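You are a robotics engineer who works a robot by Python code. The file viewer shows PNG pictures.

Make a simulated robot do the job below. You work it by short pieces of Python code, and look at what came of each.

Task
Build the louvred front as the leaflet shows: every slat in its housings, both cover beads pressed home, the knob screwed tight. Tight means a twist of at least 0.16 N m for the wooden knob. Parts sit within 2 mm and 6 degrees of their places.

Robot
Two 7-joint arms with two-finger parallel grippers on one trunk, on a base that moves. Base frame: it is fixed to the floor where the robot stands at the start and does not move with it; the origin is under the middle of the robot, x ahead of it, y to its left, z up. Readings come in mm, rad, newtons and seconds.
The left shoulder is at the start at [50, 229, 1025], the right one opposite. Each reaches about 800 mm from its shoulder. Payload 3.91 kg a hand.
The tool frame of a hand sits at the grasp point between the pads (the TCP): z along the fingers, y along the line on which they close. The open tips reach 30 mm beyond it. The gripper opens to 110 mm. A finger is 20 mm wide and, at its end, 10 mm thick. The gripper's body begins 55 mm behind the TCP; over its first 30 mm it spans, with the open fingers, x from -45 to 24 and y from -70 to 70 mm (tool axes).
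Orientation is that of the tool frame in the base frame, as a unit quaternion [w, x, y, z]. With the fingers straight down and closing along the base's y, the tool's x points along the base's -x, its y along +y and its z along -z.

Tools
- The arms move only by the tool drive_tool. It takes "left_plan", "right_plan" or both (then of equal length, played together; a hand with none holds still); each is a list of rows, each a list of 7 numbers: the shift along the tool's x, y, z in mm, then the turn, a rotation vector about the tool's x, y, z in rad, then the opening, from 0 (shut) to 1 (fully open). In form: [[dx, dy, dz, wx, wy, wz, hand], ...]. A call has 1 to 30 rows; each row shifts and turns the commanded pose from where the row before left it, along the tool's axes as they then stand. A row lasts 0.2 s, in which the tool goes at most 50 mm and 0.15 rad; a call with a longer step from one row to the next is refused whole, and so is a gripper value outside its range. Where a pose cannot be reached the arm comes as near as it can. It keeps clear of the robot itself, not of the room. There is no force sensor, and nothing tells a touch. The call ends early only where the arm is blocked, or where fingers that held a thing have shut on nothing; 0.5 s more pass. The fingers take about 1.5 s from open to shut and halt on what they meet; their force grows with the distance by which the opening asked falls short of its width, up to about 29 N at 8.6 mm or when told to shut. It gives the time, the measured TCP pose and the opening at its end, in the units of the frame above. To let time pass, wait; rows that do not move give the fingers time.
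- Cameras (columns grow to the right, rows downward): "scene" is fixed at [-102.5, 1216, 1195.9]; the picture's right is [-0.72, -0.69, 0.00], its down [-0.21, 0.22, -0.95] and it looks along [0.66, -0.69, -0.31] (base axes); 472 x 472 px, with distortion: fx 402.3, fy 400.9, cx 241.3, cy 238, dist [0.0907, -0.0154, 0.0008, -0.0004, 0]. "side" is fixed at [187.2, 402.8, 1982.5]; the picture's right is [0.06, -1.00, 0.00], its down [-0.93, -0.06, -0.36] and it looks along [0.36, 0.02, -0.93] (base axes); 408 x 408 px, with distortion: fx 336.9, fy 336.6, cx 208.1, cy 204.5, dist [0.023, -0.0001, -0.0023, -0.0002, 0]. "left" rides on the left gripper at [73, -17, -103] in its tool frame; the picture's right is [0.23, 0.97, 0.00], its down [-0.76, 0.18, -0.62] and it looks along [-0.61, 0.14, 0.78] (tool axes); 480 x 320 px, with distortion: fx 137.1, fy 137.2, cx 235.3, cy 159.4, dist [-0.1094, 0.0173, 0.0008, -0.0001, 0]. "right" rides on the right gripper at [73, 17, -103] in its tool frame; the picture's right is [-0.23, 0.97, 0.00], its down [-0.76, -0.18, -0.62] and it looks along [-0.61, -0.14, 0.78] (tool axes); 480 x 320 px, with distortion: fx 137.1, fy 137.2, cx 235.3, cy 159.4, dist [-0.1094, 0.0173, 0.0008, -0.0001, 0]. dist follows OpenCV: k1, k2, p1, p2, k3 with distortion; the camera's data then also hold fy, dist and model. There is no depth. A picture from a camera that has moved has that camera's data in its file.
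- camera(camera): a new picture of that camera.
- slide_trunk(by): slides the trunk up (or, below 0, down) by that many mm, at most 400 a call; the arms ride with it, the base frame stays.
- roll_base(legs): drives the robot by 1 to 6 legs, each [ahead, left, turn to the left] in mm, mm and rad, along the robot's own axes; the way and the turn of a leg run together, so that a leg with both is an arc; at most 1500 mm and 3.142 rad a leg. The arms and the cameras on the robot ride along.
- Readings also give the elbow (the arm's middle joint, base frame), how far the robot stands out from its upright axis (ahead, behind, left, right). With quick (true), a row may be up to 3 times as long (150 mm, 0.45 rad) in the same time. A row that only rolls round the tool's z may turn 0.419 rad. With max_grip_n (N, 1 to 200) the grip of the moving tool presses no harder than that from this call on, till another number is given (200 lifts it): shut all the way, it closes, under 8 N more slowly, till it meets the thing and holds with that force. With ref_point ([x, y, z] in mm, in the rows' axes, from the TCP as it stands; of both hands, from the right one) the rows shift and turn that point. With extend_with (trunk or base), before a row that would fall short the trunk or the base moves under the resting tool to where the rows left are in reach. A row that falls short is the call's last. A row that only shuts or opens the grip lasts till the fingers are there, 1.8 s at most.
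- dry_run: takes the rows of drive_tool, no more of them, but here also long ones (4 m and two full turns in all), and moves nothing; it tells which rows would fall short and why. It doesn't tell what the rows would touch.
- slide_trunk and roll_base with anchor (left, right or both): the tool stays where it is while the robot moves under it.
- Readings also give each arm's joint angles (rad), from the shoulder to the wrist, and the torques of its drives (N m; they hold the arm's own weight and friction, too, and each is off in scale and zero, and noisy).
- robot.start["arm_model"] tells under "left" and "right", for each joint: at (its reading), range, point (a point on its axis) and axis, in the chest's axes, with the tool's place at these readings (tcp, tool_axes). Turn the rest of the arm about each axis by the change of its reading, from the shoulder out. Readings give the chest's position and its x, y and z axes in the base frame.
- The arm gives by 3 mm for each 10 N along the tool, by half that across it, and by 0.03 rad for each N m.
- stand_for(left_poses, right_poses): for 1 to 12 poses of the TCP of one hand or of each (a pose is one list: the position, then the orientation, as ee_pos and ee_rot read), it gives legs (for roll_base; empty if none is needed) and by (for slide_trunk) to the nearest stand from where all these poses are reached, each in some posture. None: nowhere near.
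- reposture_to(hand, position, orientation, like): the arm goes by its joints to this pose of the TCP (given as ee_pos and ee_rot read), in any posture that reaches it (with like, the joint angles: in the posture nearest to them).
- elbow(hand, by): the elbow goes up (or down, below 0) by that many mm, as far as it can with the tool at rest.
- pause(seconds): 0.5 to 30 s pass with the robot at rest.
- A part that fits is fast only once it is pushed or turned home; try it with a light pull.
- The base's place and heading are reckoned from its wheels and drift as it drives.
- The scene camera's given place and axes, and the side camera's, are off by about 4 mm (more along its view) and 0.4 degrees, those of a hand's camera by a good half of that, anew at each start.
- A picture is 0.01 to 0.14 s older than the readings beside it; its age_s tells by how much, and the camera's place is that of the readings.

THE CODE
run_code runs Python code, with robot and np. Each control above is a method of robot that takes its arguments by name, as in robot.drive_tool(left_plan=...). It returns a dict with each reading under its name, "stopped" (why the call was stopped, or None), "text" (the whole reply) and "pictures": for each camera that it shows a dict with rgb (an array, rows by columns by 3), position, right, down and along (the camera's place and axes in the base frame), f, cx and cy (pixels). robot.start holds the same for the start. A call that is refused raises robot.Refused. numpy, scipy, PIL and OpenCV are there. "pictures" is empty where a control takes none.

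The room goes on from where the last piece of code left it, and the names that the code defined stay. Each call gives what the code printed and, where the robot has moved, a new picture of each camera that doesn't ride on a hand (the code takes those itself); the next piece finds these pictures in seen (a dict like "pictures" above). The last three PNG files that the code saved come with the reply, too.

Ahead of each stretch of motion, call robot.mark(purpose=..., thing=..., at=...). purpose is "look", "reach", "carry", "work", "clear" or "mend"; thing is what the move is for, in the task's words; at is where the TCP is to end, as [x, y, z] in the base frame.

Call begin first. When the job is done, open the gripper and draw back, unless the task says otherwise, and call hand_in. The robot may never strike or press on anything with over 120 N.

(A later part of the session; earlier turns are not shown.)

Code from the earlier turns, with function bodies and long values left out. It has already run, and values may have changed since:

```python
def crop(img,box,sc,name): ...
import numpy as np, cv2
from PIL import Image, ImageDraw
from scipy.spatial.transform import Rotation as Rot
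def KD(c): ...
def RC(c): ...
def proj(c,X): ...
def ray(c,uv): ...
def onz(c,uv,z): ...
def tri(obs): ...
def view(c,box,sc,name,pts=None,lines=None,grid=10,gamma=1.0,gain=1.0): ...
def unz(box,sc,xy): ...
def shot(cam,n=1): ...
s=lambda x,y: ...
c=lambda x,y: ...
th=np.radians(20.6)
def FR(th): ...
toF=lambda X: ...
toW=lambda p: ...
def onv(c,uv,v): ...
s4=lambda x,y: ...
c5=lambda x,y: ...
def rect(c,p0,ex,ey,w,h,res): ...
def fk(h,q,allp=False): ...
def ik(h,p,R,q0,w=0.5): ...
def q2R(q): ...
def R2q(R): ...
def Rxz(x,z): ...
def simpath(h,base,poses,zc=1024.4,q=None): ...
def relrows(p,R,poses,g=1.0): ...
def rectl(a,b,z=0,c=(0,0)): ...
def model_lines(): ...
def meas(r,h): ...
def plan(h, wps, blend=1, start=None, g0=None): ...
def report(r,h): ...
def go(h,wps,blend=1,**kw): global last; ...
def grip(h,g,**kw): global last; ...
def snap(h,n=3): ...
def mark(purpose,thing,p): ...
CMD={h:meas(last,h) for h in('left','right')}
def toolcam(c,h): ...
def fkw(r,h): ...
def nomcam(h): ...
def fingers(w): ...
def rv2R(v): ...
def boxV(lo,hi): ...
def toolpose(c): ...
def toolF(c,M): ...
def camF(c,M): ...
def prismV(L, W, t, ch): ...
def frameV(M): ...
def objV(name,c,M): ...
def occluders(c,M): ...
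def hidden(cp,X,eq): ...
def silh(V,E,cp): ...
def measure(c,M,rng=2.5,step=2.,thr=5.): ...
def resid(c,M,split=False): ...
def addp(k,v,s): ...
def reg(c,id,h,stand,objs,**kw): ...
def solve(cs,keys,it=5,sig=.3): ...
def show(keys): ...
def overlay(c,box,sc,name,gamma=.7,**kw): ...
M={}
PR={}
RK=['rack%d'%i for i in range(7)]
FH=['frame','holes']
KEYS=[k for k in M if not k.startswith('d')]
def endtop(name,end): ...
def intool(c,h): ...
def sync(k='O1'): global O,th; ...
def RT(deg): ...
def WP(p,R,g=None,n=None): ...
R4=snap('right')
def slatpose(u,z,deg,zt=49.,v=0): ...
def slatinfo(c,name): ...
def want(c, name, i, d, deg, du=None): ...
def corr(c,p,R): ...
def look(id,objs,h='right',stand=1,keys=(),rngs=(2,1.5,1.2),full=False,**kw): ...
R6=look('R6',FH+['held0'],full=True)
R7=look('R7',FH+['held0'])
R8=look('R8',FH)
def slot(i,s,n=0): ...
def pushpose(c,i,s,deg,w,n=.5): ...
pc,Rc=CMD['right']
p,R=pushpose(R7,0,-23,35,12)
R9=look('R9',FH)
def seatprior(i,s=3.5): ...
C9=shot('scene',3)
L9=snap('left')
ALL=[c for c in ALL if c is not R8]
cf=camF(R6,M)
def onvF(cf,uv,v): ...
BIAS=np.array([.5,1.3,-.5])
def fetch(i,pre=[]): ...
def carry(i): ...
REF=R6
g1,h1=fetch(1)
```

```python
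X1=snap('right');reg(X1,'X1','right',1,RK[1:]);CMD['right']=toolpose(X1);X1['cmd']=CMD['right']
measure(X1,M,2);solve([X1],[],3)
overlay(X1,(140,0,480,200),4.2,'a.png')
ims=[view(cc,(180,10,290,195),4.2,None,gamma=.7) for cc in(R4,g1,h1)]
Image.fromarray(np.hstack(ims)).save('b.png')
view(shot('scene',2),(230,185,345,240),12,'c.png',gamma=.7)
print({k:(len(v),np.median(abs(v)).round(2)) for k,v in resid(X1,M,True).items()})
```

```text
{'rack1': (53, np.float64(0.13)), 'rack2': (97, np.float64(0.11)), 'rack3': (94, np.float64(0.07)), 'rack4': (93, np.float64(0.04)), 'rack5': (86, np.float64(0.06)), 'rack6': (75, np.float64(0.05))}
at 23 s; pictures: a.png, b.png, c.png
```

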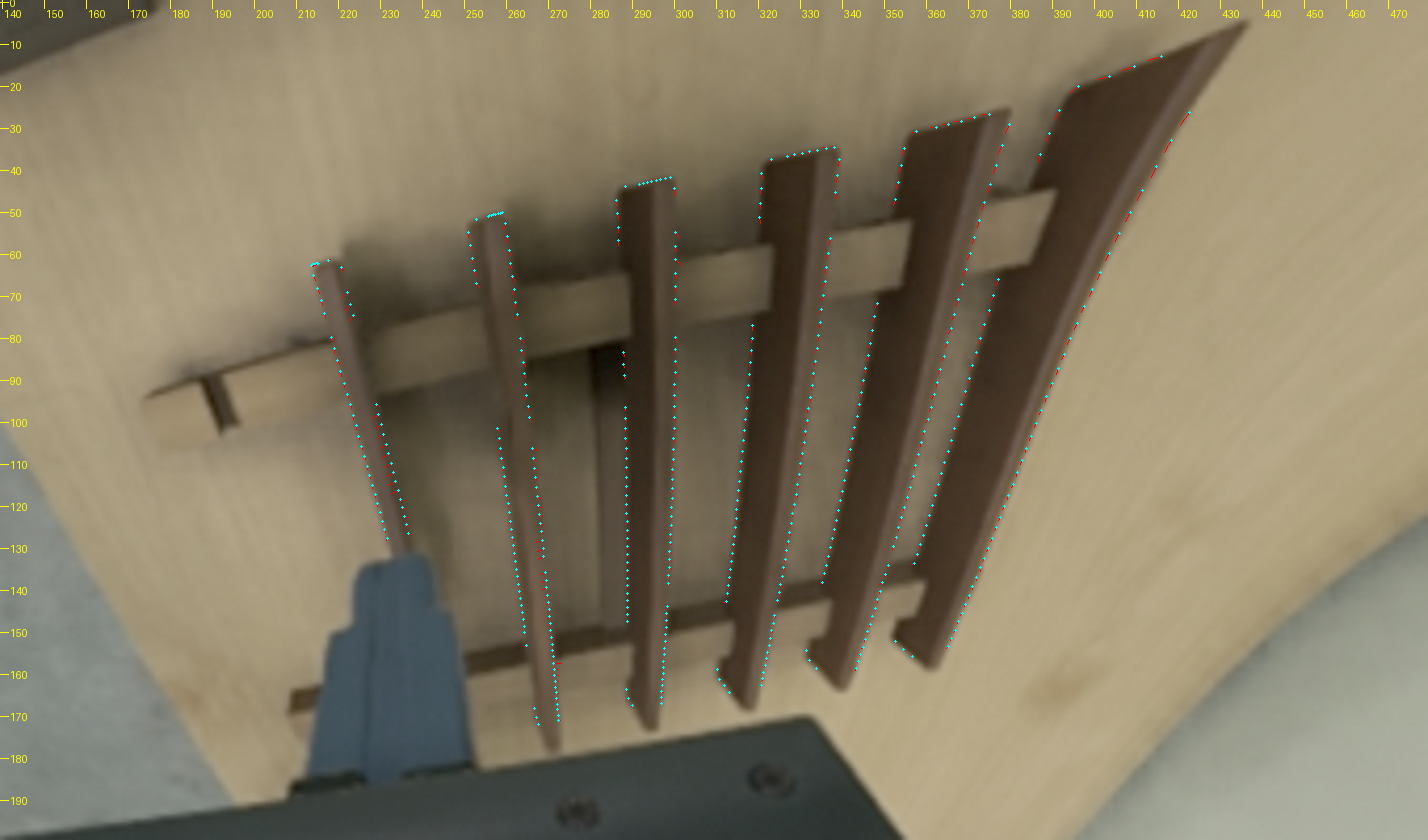

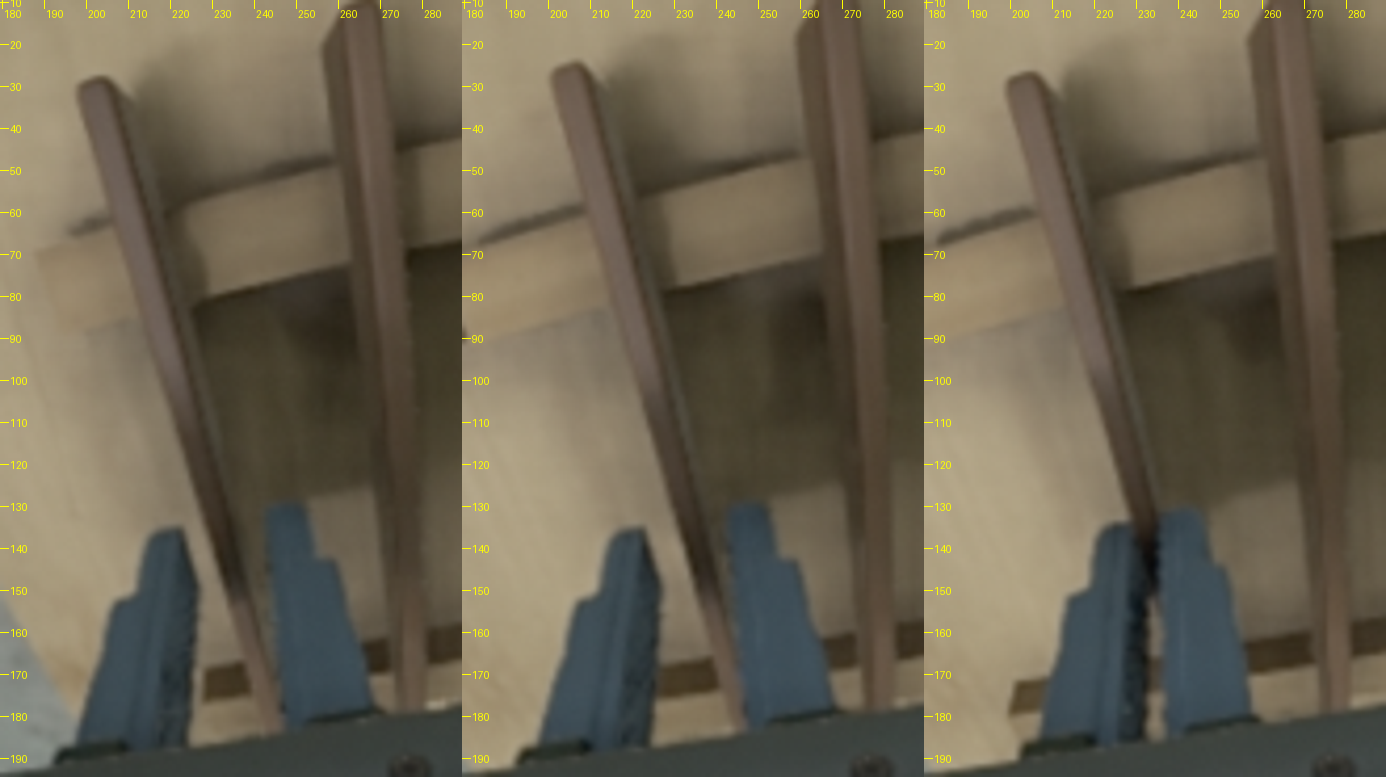

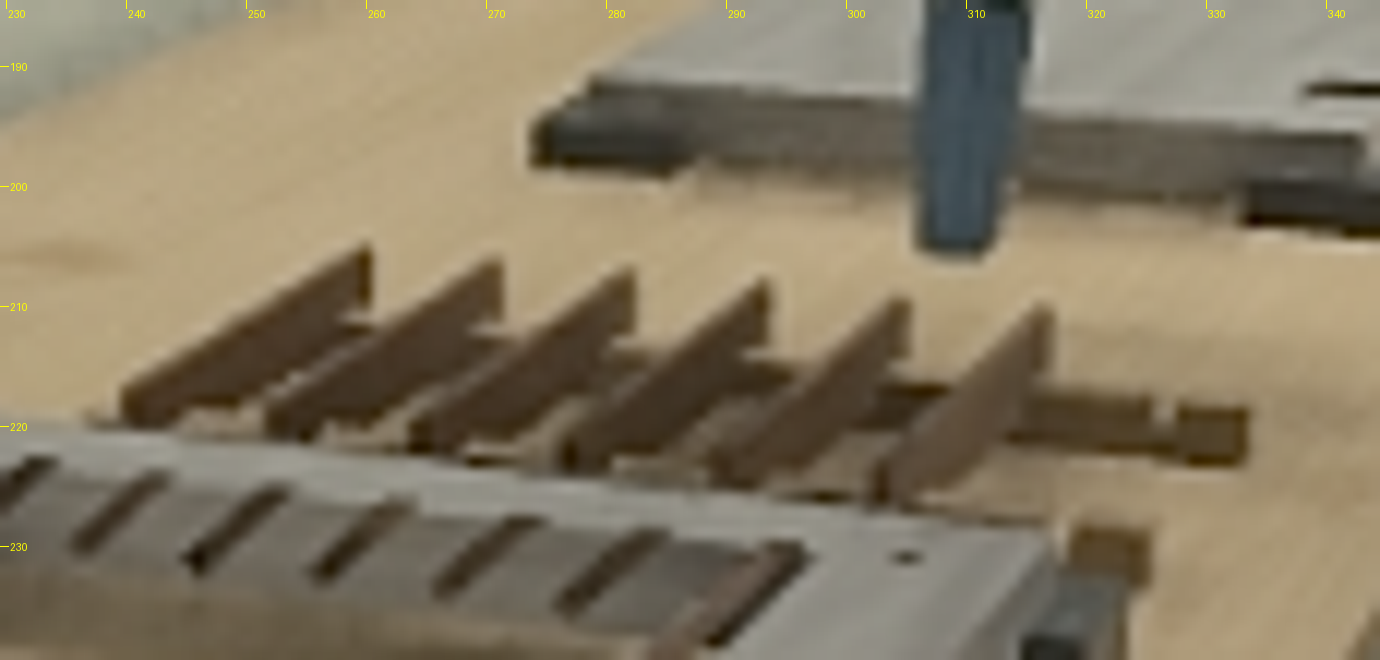

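```python
GZ=17.
def fetch(i,pre=None,purpose='reach',tag=''):
    sync();u0,pit,v,z,yaw=M['rack'];p=np.array([u0+pit*i,v,z+GZ])-BIAS;p0=toF(CMD['right'][0])
    mark(purpose,'slat',toW(p))
    if pre is None: pre=[WP(p0+[-10,0,11],RT(45),.13,1),WP(p0+[-20,-20,45],RT(41),.15,1),WP(p+[0,18,54],RT(1),.19,7)]
    r=go('right',pre+[WP(p+[0,0,25],RT(0),.19,1),WP(p,RT(0),.19,2)])
    assert r['stopped'] is None
    c=look('G%d'%i+tag,RK[i:],keys=['rack%d'%i],rngs=(3,2,1.5,1.2));pt,Rt_=toolF(c,M);V=objV('rack%d'%i,c,M);top=V[[1,2,9,10]].mean(0)
    e=top+[0,0,GZ]-pt;print('grasp off',e,1000*Rot.from_matrix(Rt_@RT(0).T).as_rotvec());assert abs(e).max()<3.5
    p,R=corr(c,top+[0,0,GZ],RT(0))
    r=go('right',[WP(p,R,.13,1)],blend=0)
    r=grip('right',0)
    assert 4<r['right_width']<7
    c2=look('H%d'%i+tag,RK[i:],keys=['rack%d'%i]);pt,Rt_=toolF(c2,M);V=(objV('rack%d'%i,c2,M)-pt)@Rt_
    t=V[[1,2,9,10]].mean(0);ax=V[8:].mean(0)-V[:8].mean(0)
    addp('held%d'%i,[t[0],0,t[2],0,-ax[2]/200,0],[.6,.2,.5,.01,.004,.002]);print('held prior',M['held%d'%i]*[1,1,1,1e3,1e3,1e3],t,ax)
    return c,c2
def carry(i):
    p0=toF(CMD['right'][0]);Rc=FR(th).T@CMD['right'][1];nm='held%d'%i
    ph,Rh=want(REF,nm,i,-6,35);mark('carry','slat',toW(ph))
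    r=go('right',[WP(p0+[0,0,4],Rc,None,1),WP(p0+[0,0,12],Rc,None,1),WP(p0+[0,0,28],Rc,None,1),WP(p0+[0,22,64],RT(3),None,1),WP(ph+[-8,-30,24],RT(33),None,7),WP(ph,Rh,None,2)])
    assert r['stopped'] is None and r['right_width']>4
    c=look('A%d'%i,FH+[nm],keys=[nm],occ=['seat%d'%j for j in range(i)]);show([nm]);slatinfo(c,nm)
    print('slot u',M['hous'][0]+M['hous'][1]*i)
    overlay(c,(100,0,400,200),4.5,'a.png');return c
BIAS=np.array([0,0,0.])
g1,h1=fetch(1,pre=[WP((-105,-318,48),RT(0),.19,1)],purpose='mend',tag='b');A1=carry(1)
```

```text
right t 24.8 F [-101.73 -323.65    5.39] err [3.25 1.34 0.61] mrad [-4.93 -3.43 -0.16] w 21.1 stop None
   q [1.759, 1.079, -2.086, 2.094, -1.676, 1.227, -0.55] tq [13.01, -1.02, 8.5, 0.42, 0.1, -0.07, -0.09] chest [221.6, 150.6, 1124.1]
    ["right joints allow a turn about the tool's z of: [3.491, -2.443]"]
G1b res {'rack1': (95, np.float64(0.08)), 'rack2': (104, np.float64(0.1)), 'rack3': (89, np.float64(0.05)), 'rack4': (79, np.float64(0.04)), 'rack5': (60, np.float64(0.05)), 'rack6': (42, np.float64(0.04))} d [-0.5  -0.42 -0.14  0.24 -1.51 -0.63]
grasp off [-2.13 -0.2   0.22] [-3.87 -4.29 -0.47]
right t 25.5 F [-105.96 -325.28    5.49] err [ 1.15 -0.09  0.49] mrad [ 1.7  -5.29  2.14] w 13.8 stop None
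   q [1.759, 1.091, -2.086, 2.103, -1.672, 1.223, -0.553] tq [13.43, -0.77, 8.3, 0.75, 0.05, -0.06, -0.09] chest [221.7, 150.6, 1124.1]
    ["right joints allow a turn about the tool's z of: [3.491, -2.443]"]
right t 26.3 F [-105.74 -325.26    5.49] err [ 1.37 -0.06  0.49] mrad [-1.73 -0.36 -0.63] w 5.7 stop None
   q [1.758, 1.087, -2.084, 2.1, -1.669, 1.227, -0.555] tq [13.44, -0.42, 7.65, 1.38, 0.17, 0.05, -0.12] chest [221.7, 150.6, 1124.1]
    ["right joints allow a turn about the tool's z of: [3.491, -2.443]"]
H1b res {'rack1': (71, np.float64(0.1)), 'rack2': (110, np.float64(0.09)), 'rack3': (94, np.float64(0.05)), 'rack4': (79, np.float64(0.04)), 'rack5': (62, np.float64(0.06)), 'rack6': (46, np.float64(0.07))} d [-0.3   0.11 -0.65 -0.01 -1.92 -1.59]
held prior [ 0.17  0.   16.65  0.   -2.66  0.  ] [ 0.17  0.19 16.65] [200.08  -0.62   0.53]
right t 29.6 F [-108.01   -1.3    41.49] err [-0.85  0.15 -0.01] mrad [ 0.69 -2.92 -5.4 ] w 5.7 stop None
   q [1.71, -0.023, -1.943, 1.976, -2.14, 1.468, 0.56] tq [17.2, 0.87, 8.66, 0.22, -0.54, 0.27, -0.03] chest [221.7, 150.5, 1124.3]
    ["right joints allow a turn about the tool's z of: [3.142, -3.665]"]
A1 res {'frame': (413, np.float64(0.07)), 'holes': (6, np.float64(0.25)), 'held1': (78, np.float64(0.07))} d [ 0.23 -0.77 -0.07 -0.75 -0.75 -0.69]
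held1 [ 0.2096  0.0053 16.6198 -0.0113 -0.003  -0.0007] +- [0.17  0.125 0.461 0.005 0.004 0.001]
lead R [ -83.24 -101.73    5.94] L [-82.    98.35   5.  ] tilt 35.6
lower finger corner [-101.31   -1.72    9.24] TCP [-107.97   -1.63   41.19] cmd [-107.16   -1.46   41.5 ] rot err [ 0.26 -2.29 -4.44]
slot u -78.20893996068418
at 30 s; pictures: scene, side, a.png
```

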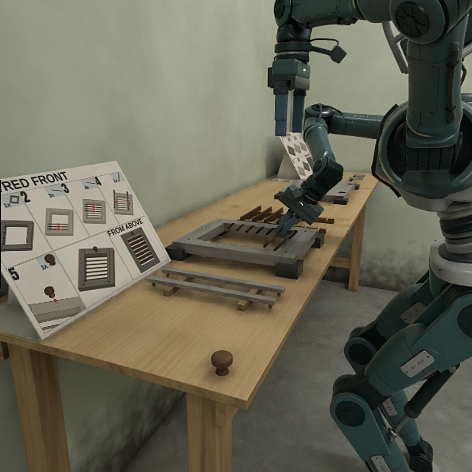

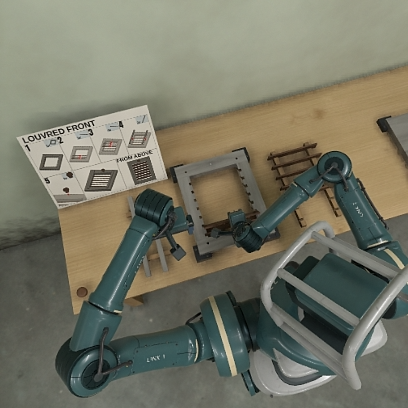

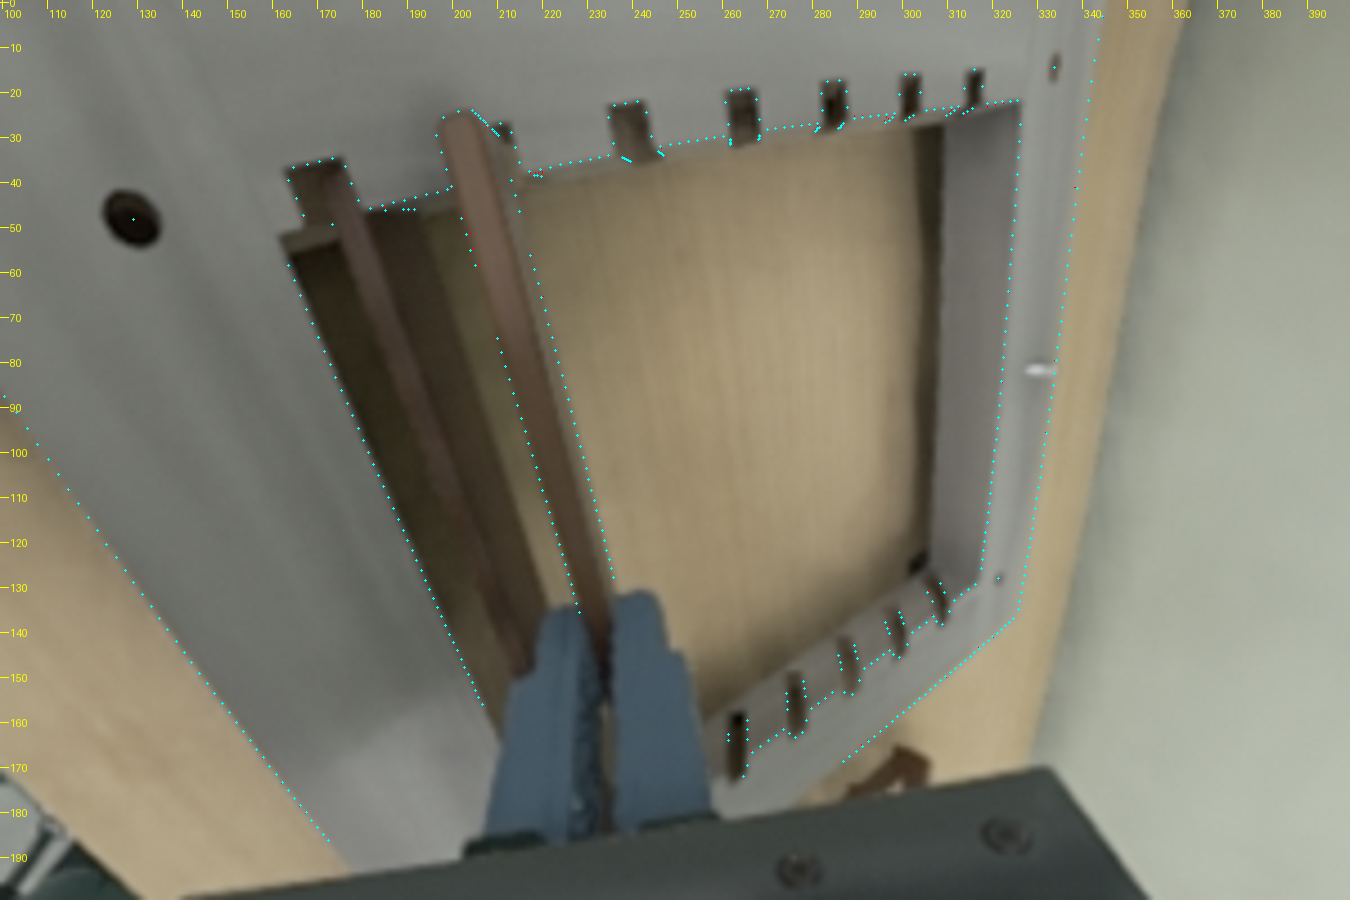

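```python
def insert(i,c):
    nm='held%d'%i
    W=[want(c,nm,i,d,a) for d,a in((-4,35),(-2.2,35),(1,36),(4.5,40),(8.5,44),(12,45))]
    mark('carry','slat',toW(W[-1][0]))
    r=go('right',[WP(p,R,None,1) for p,R in W])
    assert r['stopped'] is None and r['right_width']>4
    n2=nm+'x';addp(n2,M[nm],[1,.3,1.5,.03,.03,.004])
    c2=look('I%d'%i,FH+[n2],keys=[n2],occ=['seat%d'%j for j in range(i)]);ld=slatinfo(c2,n2)
    dv=M[n2]-M[nm];print('shift in grip',dv*[1,1,1,1e3,1e3,1e3])
    overlay(c2,(100,0,400,200),4.5,'b.png')
    return c2,(ld[:,2].max()<-8 and abs(dv[4])<.025)
I1,ok=insert(1,A1);print(ok)
view(shot('scene',2),(225,205,325,265),12,'c.png',gamma=.7)
```

```text
right t 31.2 F [-95.17   0.22  18.79] err [ 1.07  0.31 -0.62] mrad [-1.74  2.63  0.51] w 5.7 stop None
   q [1.684, -0.091, -2.066, 1.953, -2.327, 1.494, 0.679] tq [16.81, 1.64, 8.42, -0.6, -0.89, 0.36, -0.14] chest [223.2, 150.2, 1125.1]
    ["right joints allow a turn about the tool's z of: [2.793, -2.094]"]
I1 res {'frame': (398, np.float64(0.09)), 'holes': (4, np.float64(0.36)), 'held1x': (75, np.float64(0.04))} d [-0.9   0.1   0.34 -1.32 -3.21 -0.28]
lead R [-62.83 -99.01 -14.82] L [-67.67 100.95  -9.53] tilt 44.9
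lower finger corner [-84.5    0.24 -11.37] TCP [-96.18   0.15  19.1 ] cmd [-96.24  -0.09  19.41] rot err [-1.23  0.92 -0.76]
shift in grip [-0.43  0.03  0.2  -2.02 34.33  5.  ]
False
at 31 s; pictures: scene, side, b.png, c.png
```

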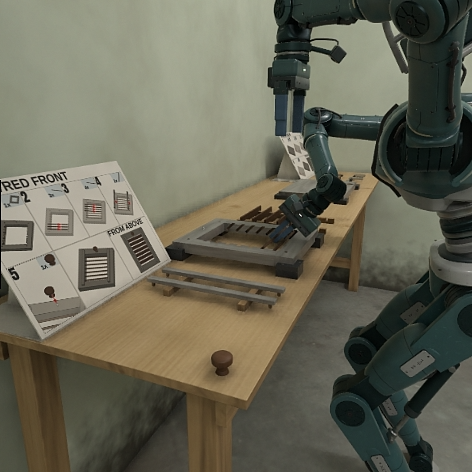

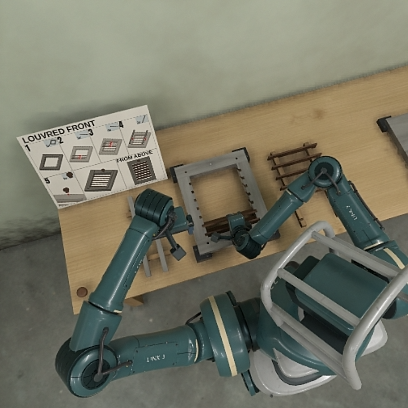

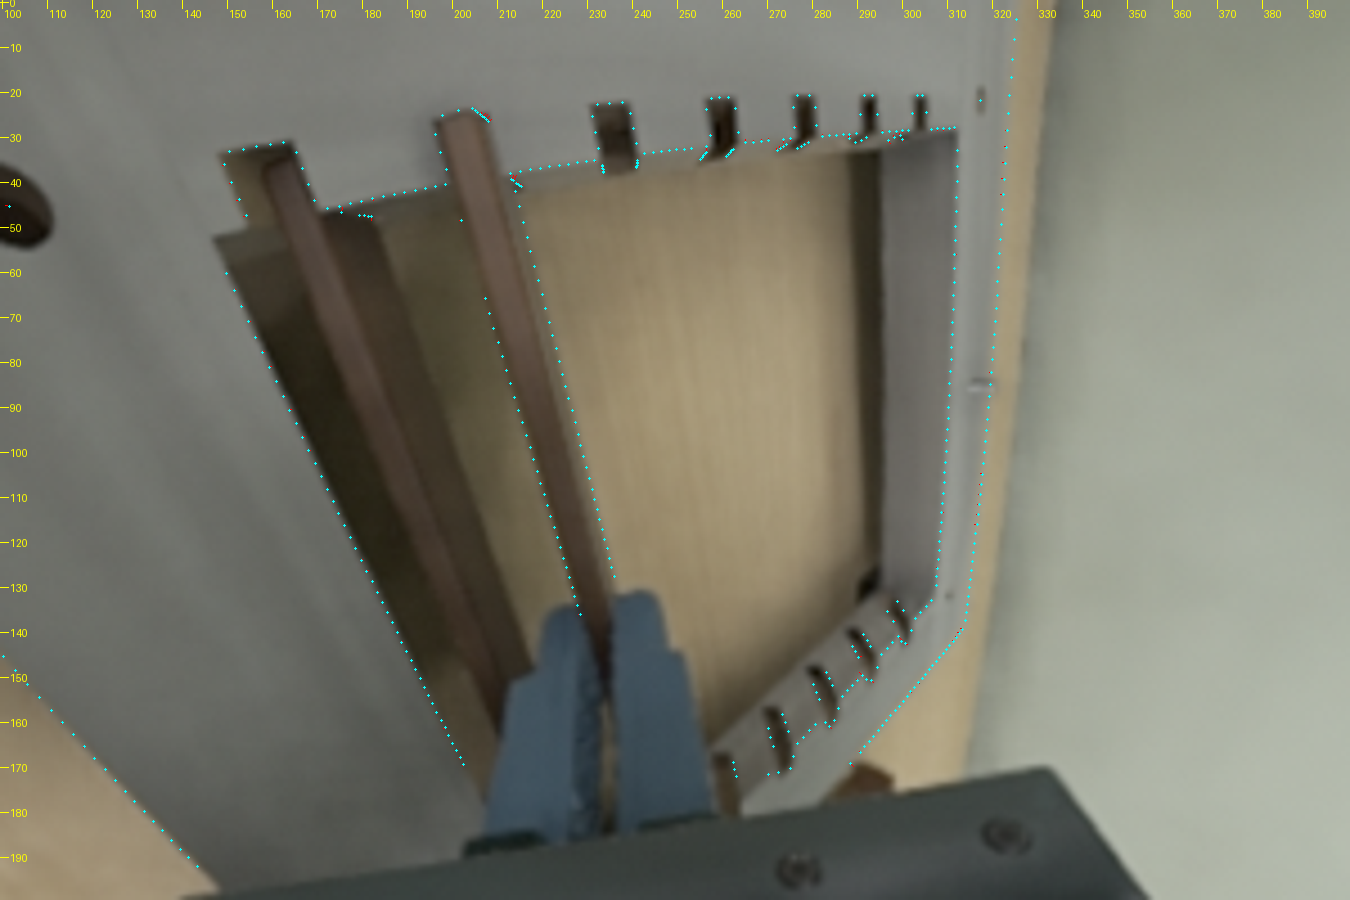

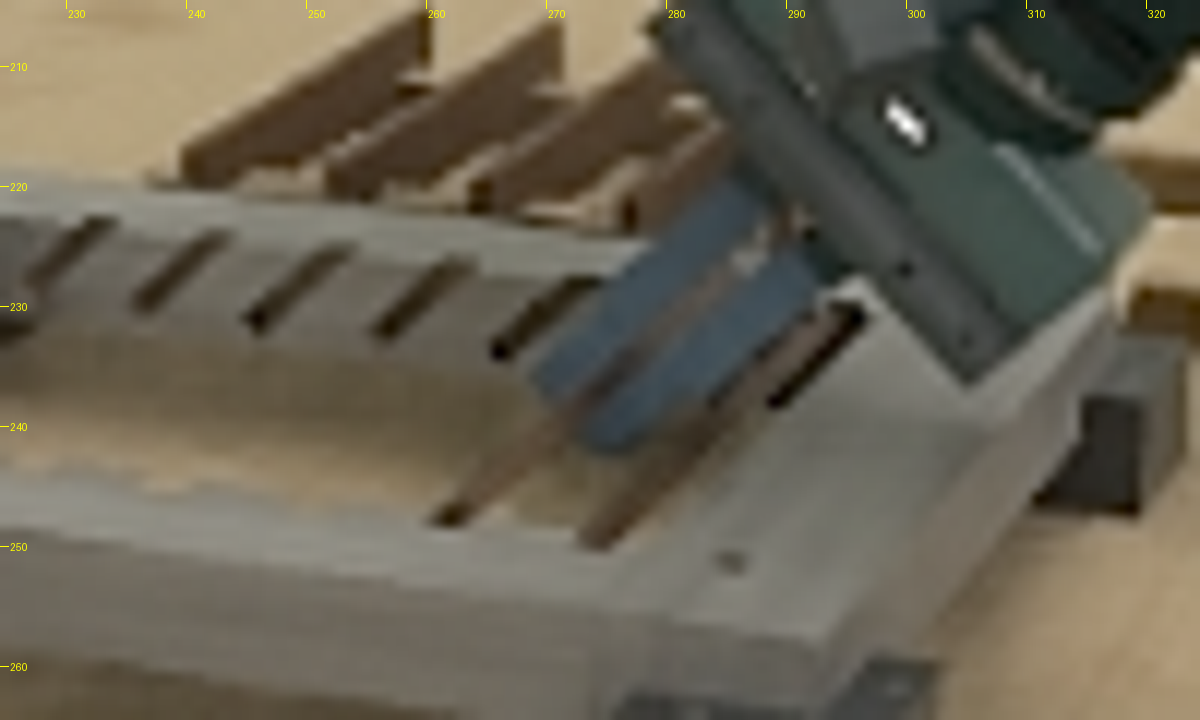

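```python
def release(i):
    mark('clear','slat',CMD['right'][0])
    r=grip('right',.115);seatprior(i,5)
    c=look('D%d'%i,FH+['seat%d'%i],keys=['seat%d'%i],occ=['seat%d'%j for j in range(i)]);show(['seat%d'%i])
    view(c,(100,0,400,200),4.5,'b.png',gamma=.7);view(shot('scene',2),(205,205,305,265),12,'c.png',gamma=.7);return c
D1=release(1)
```

```text
right t 32.0 F [-94.99   0.15  18.89] err [ 1.26  0.24 -0.52] mrad [-1.74  2.63  0.51] w 13.1 stop None
   q [1.684, -0.091, -2.066, 1.951, -2.327, 1.492, 0.677] tq [16.24, 0.48, 7.95, 0.26, -0.68, 0.27, -0.08] chest [223.0, 150.3, 1125.1]
    ["right joints allow a turn about the tool's z of: [2.793, -2.094]"]
D1 res {'frame': (406, np.float64(0.12)), 'holes': (4, np.float64(0.34)), 'seat1': (83, np.float64(0.07))} d [-0.59 -0.02  0.03 -0.85 -2.48 -0.57]
seat1 [ 0.0008 -0.5863  4.728  -0.0006 -0.0291  0.0015] +- [1.    0.216 1.43  0.004 0.014 0.002]
at 32 s; pictures: scene, side, b.png, c.png
```

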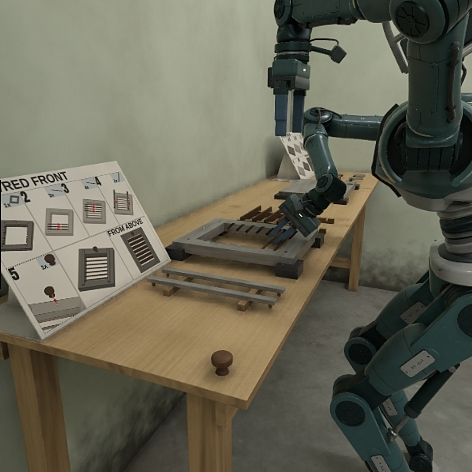

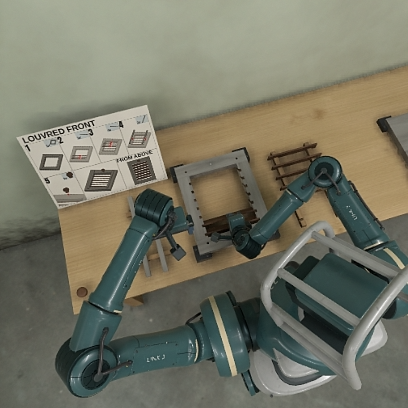

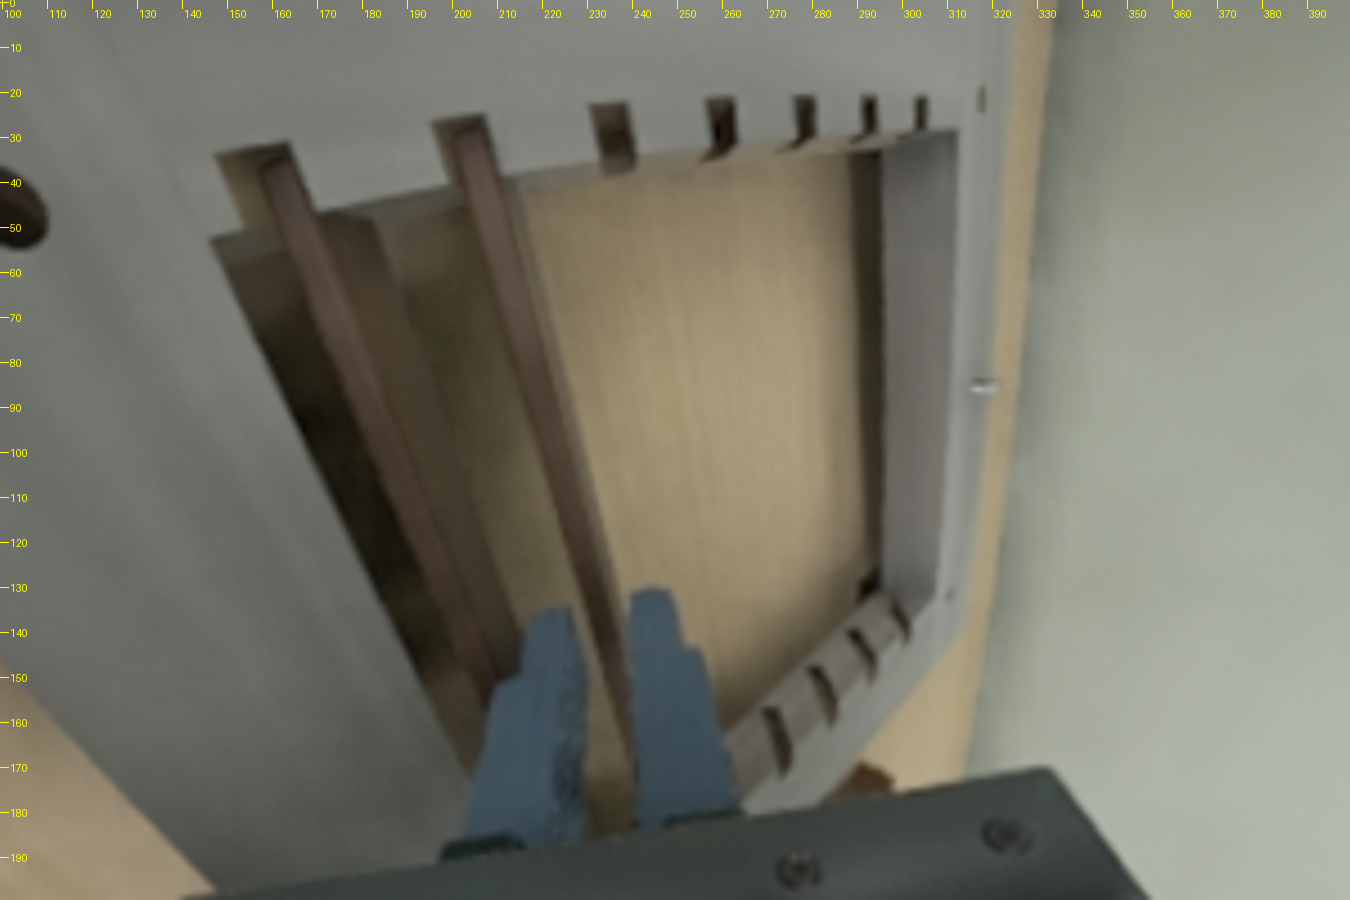

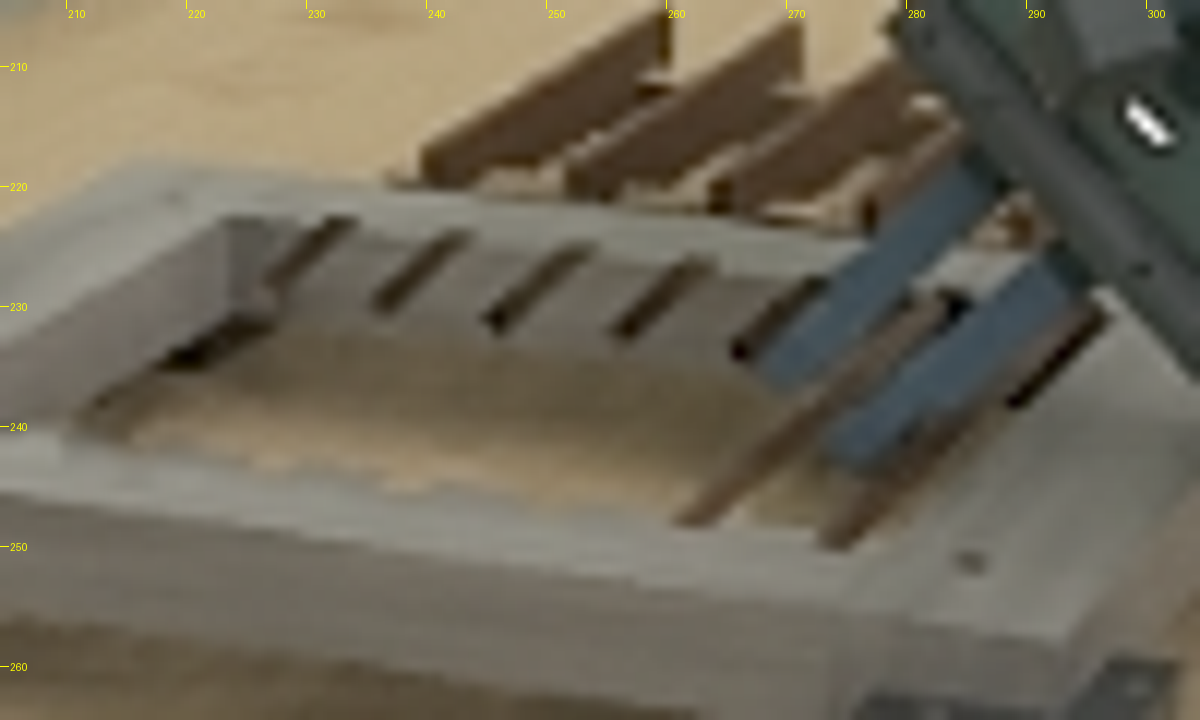

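```python
ALL=[c for c in ALL if c is not I1]
def seatprior(i,s=5.5): addp('seat%d'%i,[0,-.7,s,0,0,0],[1,.25,3,.005,.006,.002])
seatprior(0);seatprior(1)
KEYS+=['held1','seat1'];solve(ALL,KEYS,3);sync();show(['O1','heright','hous','frame','hole','slat','rack','seat0','seat1'])
def fetch(i,pre=None,purpose='reach',tag=''):
    global GREF
    u0,pit,v,z,yaw=M['rack'];p,R=corr(GREF,np.array([u0+pit*i,v,z+GZ]),RT(0));p0=toF(CMD['right'][0])
    mark(purpose,'slat',toW(p))
    if pre is None: pre=[WP(p0+[-11,0,12],RT(45),.115,1),WP(p0+[-20,-20,48],RT(41),.15,1),WP(p+[0,18,54],RT(1),.19,7)]
    r=go('right',pre+[WP(p+[0,0,25],R,.18,1),WP(p,R,.18,2)])
    assert r['stopped'] is None
    c=look('G%d'%i+tag,RK[i:],keys=['rack%d'%i],rngs=(3,2,1.5,1.2));pt,Rt_=toolF(c,M);V=objV('rack%d'%i,c,M);top=V[[1,2,9,10]].mean(0)
    e=top+[0,0,GZ]-pt;er=1000*Rot.from_matrix(Rt_@RT(0).T).as_rotvec();print('grasp off',e,er);assert abs(e).max()<3.5
    if abs(e[0])>.6 or abs(e).max()>1.6 or abs(er[2])>6:
        p,R=corr(c,top+[0,0,GZ],RT(0)); r=go('right',[WP(p,R,.13,1)],blend=0)
    r=grip('right',0)
    assert 4<r['right_width']<7
    c2=look('H%d'%i+tag,RK[i:],keys=['rack%d'%i]);pt,Rt_=toolF(c2,M);V=(objV('rack%d'%i,c2,M)-pt)@Rt_
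    t=V[[1,2,9,10]].mean(0);ax=V[8:].mean(0)-V[:8].mean(0)
    addp('held%d'%i,[t[0],0,t[2],0,-ax[2]/200,0],[.6,.2,.5,.01,.004,.002]);print('held prior',t,ax);GREF=c2
    return c,c2
def insert(i,c):
    global REF
    nm='held%d'%i
    W=[want(c,nm,i,d,a) for d,a in((-4,35),(-2.2,35),(1,36),(4.5,40),(8.5,44),(12,45))]
    mark('carry','slat',toW(W[-1][0]))
    r=go('right',[WP(p,R,None,1) for p,R in W])
    assert r['stopped'] is None and r['right_width']>4
    c2=look('I%d'%i,FH+[nm],occ=['seat%d'%j for j in range(i)]);ld=slatinfo(c2,nm);ALL.pop()
    rr=resid(c2,M,True)[nm];REF=c
    overlay(c2,(100,0,400,200),4.5,'a.png')
    return c2,(ld[:,2].max()<-9 and len(rr)>50 and np.median(abs(rr))<.2)
GREF=h1;REF=A1
g2,h2=fetch(2);A2=carry(2)
```

```text
O1 [653.6082 377.5838 846.9053   0.3561] +- [0.326 0.217 0.413 0.001]
heright [ 3.1278  1.2791  1.3419  0.0003 -0.0031  0.0014] +- [0.137 0.098 0.317 0.001 0.001 0.001]
hous [-112.4003   34.0224    5.259   101.687     0.7853] +- [0.149 0.042 0.032 0.12  0.002]
frame [173.38 138.5  123.19  92.86  28.  ] +- [0.203 0.177 0.154 0.108 2.   ]
hole [143.23 100.49   3.  ] +- [0.174 0.121 1.   ]
slat [199.93  28.02   6.24   0.9 ] +- [0.34  0.269 0.061 0.175]
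rack [-150.0518   44.9599 -325.0256  -11.7563    0.0004] +- [0.378 0.086 0.365 0.357 0.001]
seat0 [-0.0007 -0.7557  6.0648  0.0027 -0.0033  0.0008] +- [1.    0.236 0.871 0.004 0.005 0.002]
seat1 [-0.0086 -0.6215  5.705  -0.0021 -0.0042  0.0027] +- [1.    0.21  1.372 0.004 0.006 0.002]
right t 34.8 F [ -60.56 -327.2     6.49] err [ 1.61 -1.81  0.54] mrad [ 0.55  1.14 -0.74] w 20.1 stop None
   q [1.784, 0.981, -2.107, 1.925, -1.578, 1.196, -0.649] tq [15.81, -0.73, 8.68, 0.48, -0.12, -0.09, -0.08] chest [222.6, 150.7, 1124.9]
    ["right joints allow a turn about the tool's z of: [3.665, -2.269]"]
G2 res {'rack2': (98, np.float64(0.07)), 'rack3': (90, np.float64(0.1)), 'rack4': (91, np.float64(0.05)), 'rack5': (82, np.float64(0.06)), 'rack6': (64, np.float64(0.04))} d [-0.14  1.06  0.58  1.26 -0.04 -0.46]
grasp off [ 0.55  0.72 -2.09] [3.11 4.3  1.04]
right t 35.6 F [ -58.51 -324.55    4.19] err [3.12 0.12 0.33] mrad [-4.06  2.53  3.07] w 13.6 stop None
   q [1.778, 0.972, -2.108, 1.923, -1.588, 1.194, -0.639] tq [16.22, -1.01, 8.74, 0.38, -0.01, -0.05, -0.08] chest [222.6, 150.8, 1124.9]
    ["right joints allow a turn about the tool's z of: [3.491, -2.269]"]
right t 36.2 F [ -58.6  -324.51    4.29] err [3.03 0.16 0.43] mrad [-4.06  2.53  3.07] w 5.6 stop None
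   q [1.778, 0.972, -2.108, 1.923, -1.588, 1.194, -0.639] tq [15.69, -0.86, 8.67, 0.24, 0.0, -0.02, -0.13] chest [222.6, 150.8, 1124.9]
    ["right joints allow a turn about the tool's z of: [3.491, -2.269]"]
H2 res {'rack2': (71, np.float64(0.09)), 'rack3': (95, np.float64(0.12)), 'rack4': (86, np.float64(0.04)), 'rack5': (79, np.float64(0.04)), 'rack6': (62, np.float64(0.04))} d [-0.39 -0.12 -0.35  1.16  0.51 -0.99]
held prior [-0.37 -0.09 16.33] [199.92   0.41  -0.99]
right t 39.7 F [-73.12   1.93  41.89] err [ 0.78  1.45 -0.69] mrad [-1.5  -3.16  1.67] w 5.6 stop None
   q [1.751, -0.012, -1.979, 1.881, -2.11, 1.365, 0.476] tq [16.64, 1.62, 8.75, -0.54, -0.56, 0.06, -0.16] chest [222.6, 150.8, 1125.2]
    ["right joints allow a turn about the tool's z of: [3.142, -3.665]"]
A2 res {'frame': (408, np.float64(0.09)), 'holes': (6, np.float64(0.51)), 'held2': (75, np.float64(0.06))} d [-1.07 -0.51  0.31 -2.32 -5.54  2.93]
held2 [-0.1618  0.0084 16.256  -0.0082  0.005  -0.    ] +- [0.217 0.125 0.461 0.005 0.004 0.001]
lead R [-47.45 -99.7    6.44] L [-49.08 100.22   5.77] tilt 35.7
lower finger corner [-67.15   0.21  10.23] TCP [-74.02   0.41  42.11] cmd [-73.9    0.48  42.58] rot err [-2.71 -6.22  3.92]
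slot u -44.355614227070475
at 40 s; pictures: scene, side, a.png
```

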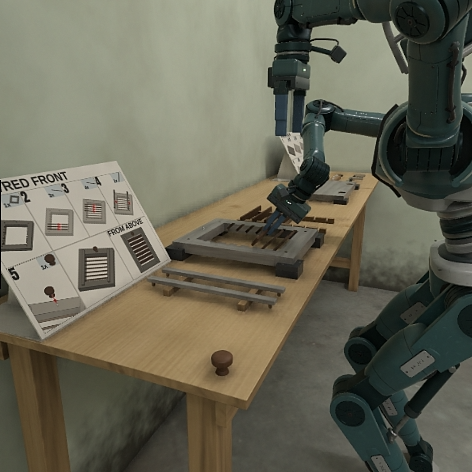

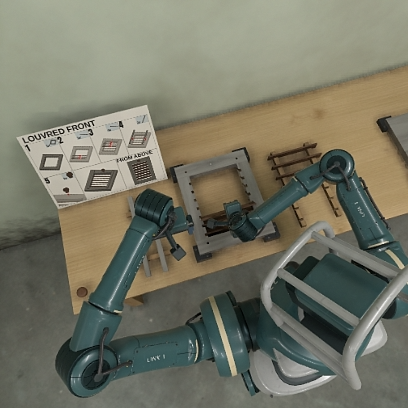

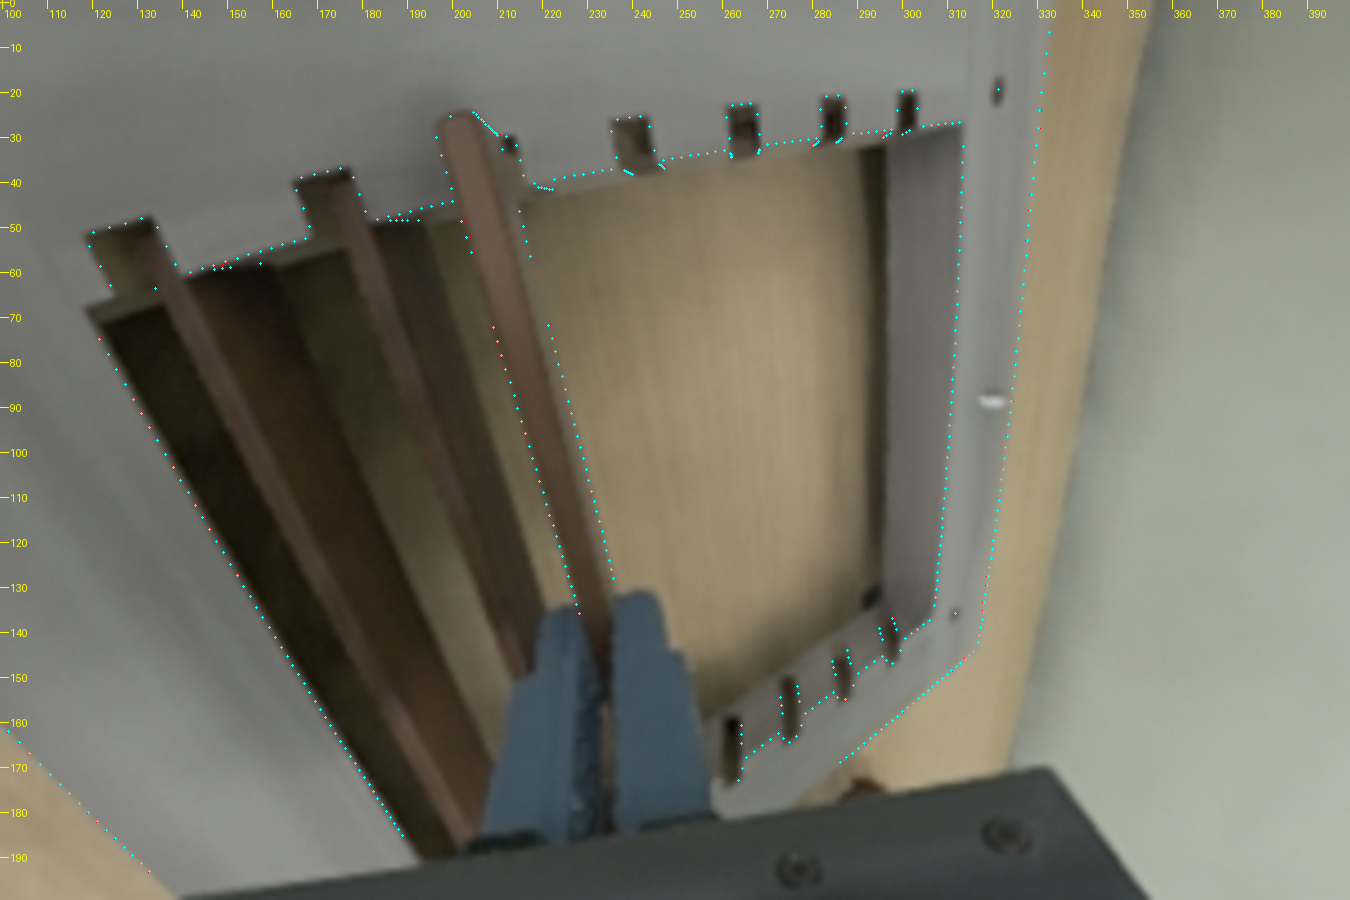

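```python
def reg(c,id,h,stand,objs,**kw):
    c.update(id=id,h=h,stand=stand,objs=list(objs),**kw)
    if h in('left','right'): addp('d'+id,np.zeros(6),[.9]*3+[.003]*3)
    return c
PR['dA2']=(np.zeros(6),np.array([.9]*3+[.003]*3));measure(A2,M,1.2);solve([A2],['held2'],4);show(['dA2']);slatinfo(A2,'held2')
I2,ok=insert(2,A2);print(ok)
if ok: D2=release(2)
```

```text
dA2 [-1.1323 -0.4991  0.2292 -0.0024 -0.0064  0.003 ] +- [0.069 0.05  0.096 0.001 0.001 0.   ]
lead R [-47.48 -99.68   6.4 ] L [-49.12 100.24   5.69] tilt 35.8
lower finger corner [-67.19   0.22  10.15] TCP [-74.08   0.42  42.03] cmd [-73.9    0.48  42.58] rot err [-2.79 -7.06  3.97]
right t 41.3 F [-61.64   1.82  20.69] err [1.75 1.54 0.76] mrad [2.94 3.99 3.45] w 5.6 stop None
   q [1.709, -0.072, -2.08, 1.869, -2.307, 1.407, 0.614] tq [17.67, 1.74, 8.34, -1.03, -0.86, 0.28, -0.06] chest [222.6, 150.8, 1125.2]
    ["right joints allow a turn about the tool's z of: [2.967, -2.094]"]
I2 res {'frame': (405, np.float64(0.11)), 'holes': (4, np.float64(0.28)), 'held2': (71, np.float64(0.08))} d [-1.21 -0.33  0.03 -1.03 -3.8  -0.35]
lead R [-32.92 -99.2  -11.88] L [-32.74 100.73 -11.04] tilt 44.5
lower finger corner [-52.12   0.86 -10.27] TCP [-63.79   0.89  20.18] cmd [-63.39   0.28  19.94] rot err [1.41 1.07 3.08]
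True
right t 41.9 F [-61.44   0.35  19.89] err [ 1.95  0.07 -0.04] mrad [-7.41  0.02  4.05] w 12.7 stop None
   q [1.71, -0.073, -2.084, 1.868, -2.306, 1.41, 0.609] tq [16.72, 0.34, 8.09, -0.24, -0.71, 0.29, -0.02] chest [222.6, 150.8, 1125.2]
    ["right joints allow a turn about the tool's z of: [2.967, -2.094]"]
D2 res {'frame': (416, np.float64(0.11)), 'holes': (4, np.float64(0.24)), 'seat2': (78, np.float64(0.06))} d [-0.88 -0.16 -0.05  0.33 -2.77 -0.83]
seat2 [-0.0037 -0.5617  3.6705 -0.0051 -0.0016  0.0015] +- [1.    0.207 1.361 0.004 0.006 0.002]
at 42 s; pictures: scene, side, a.png, b.png, c.png
```

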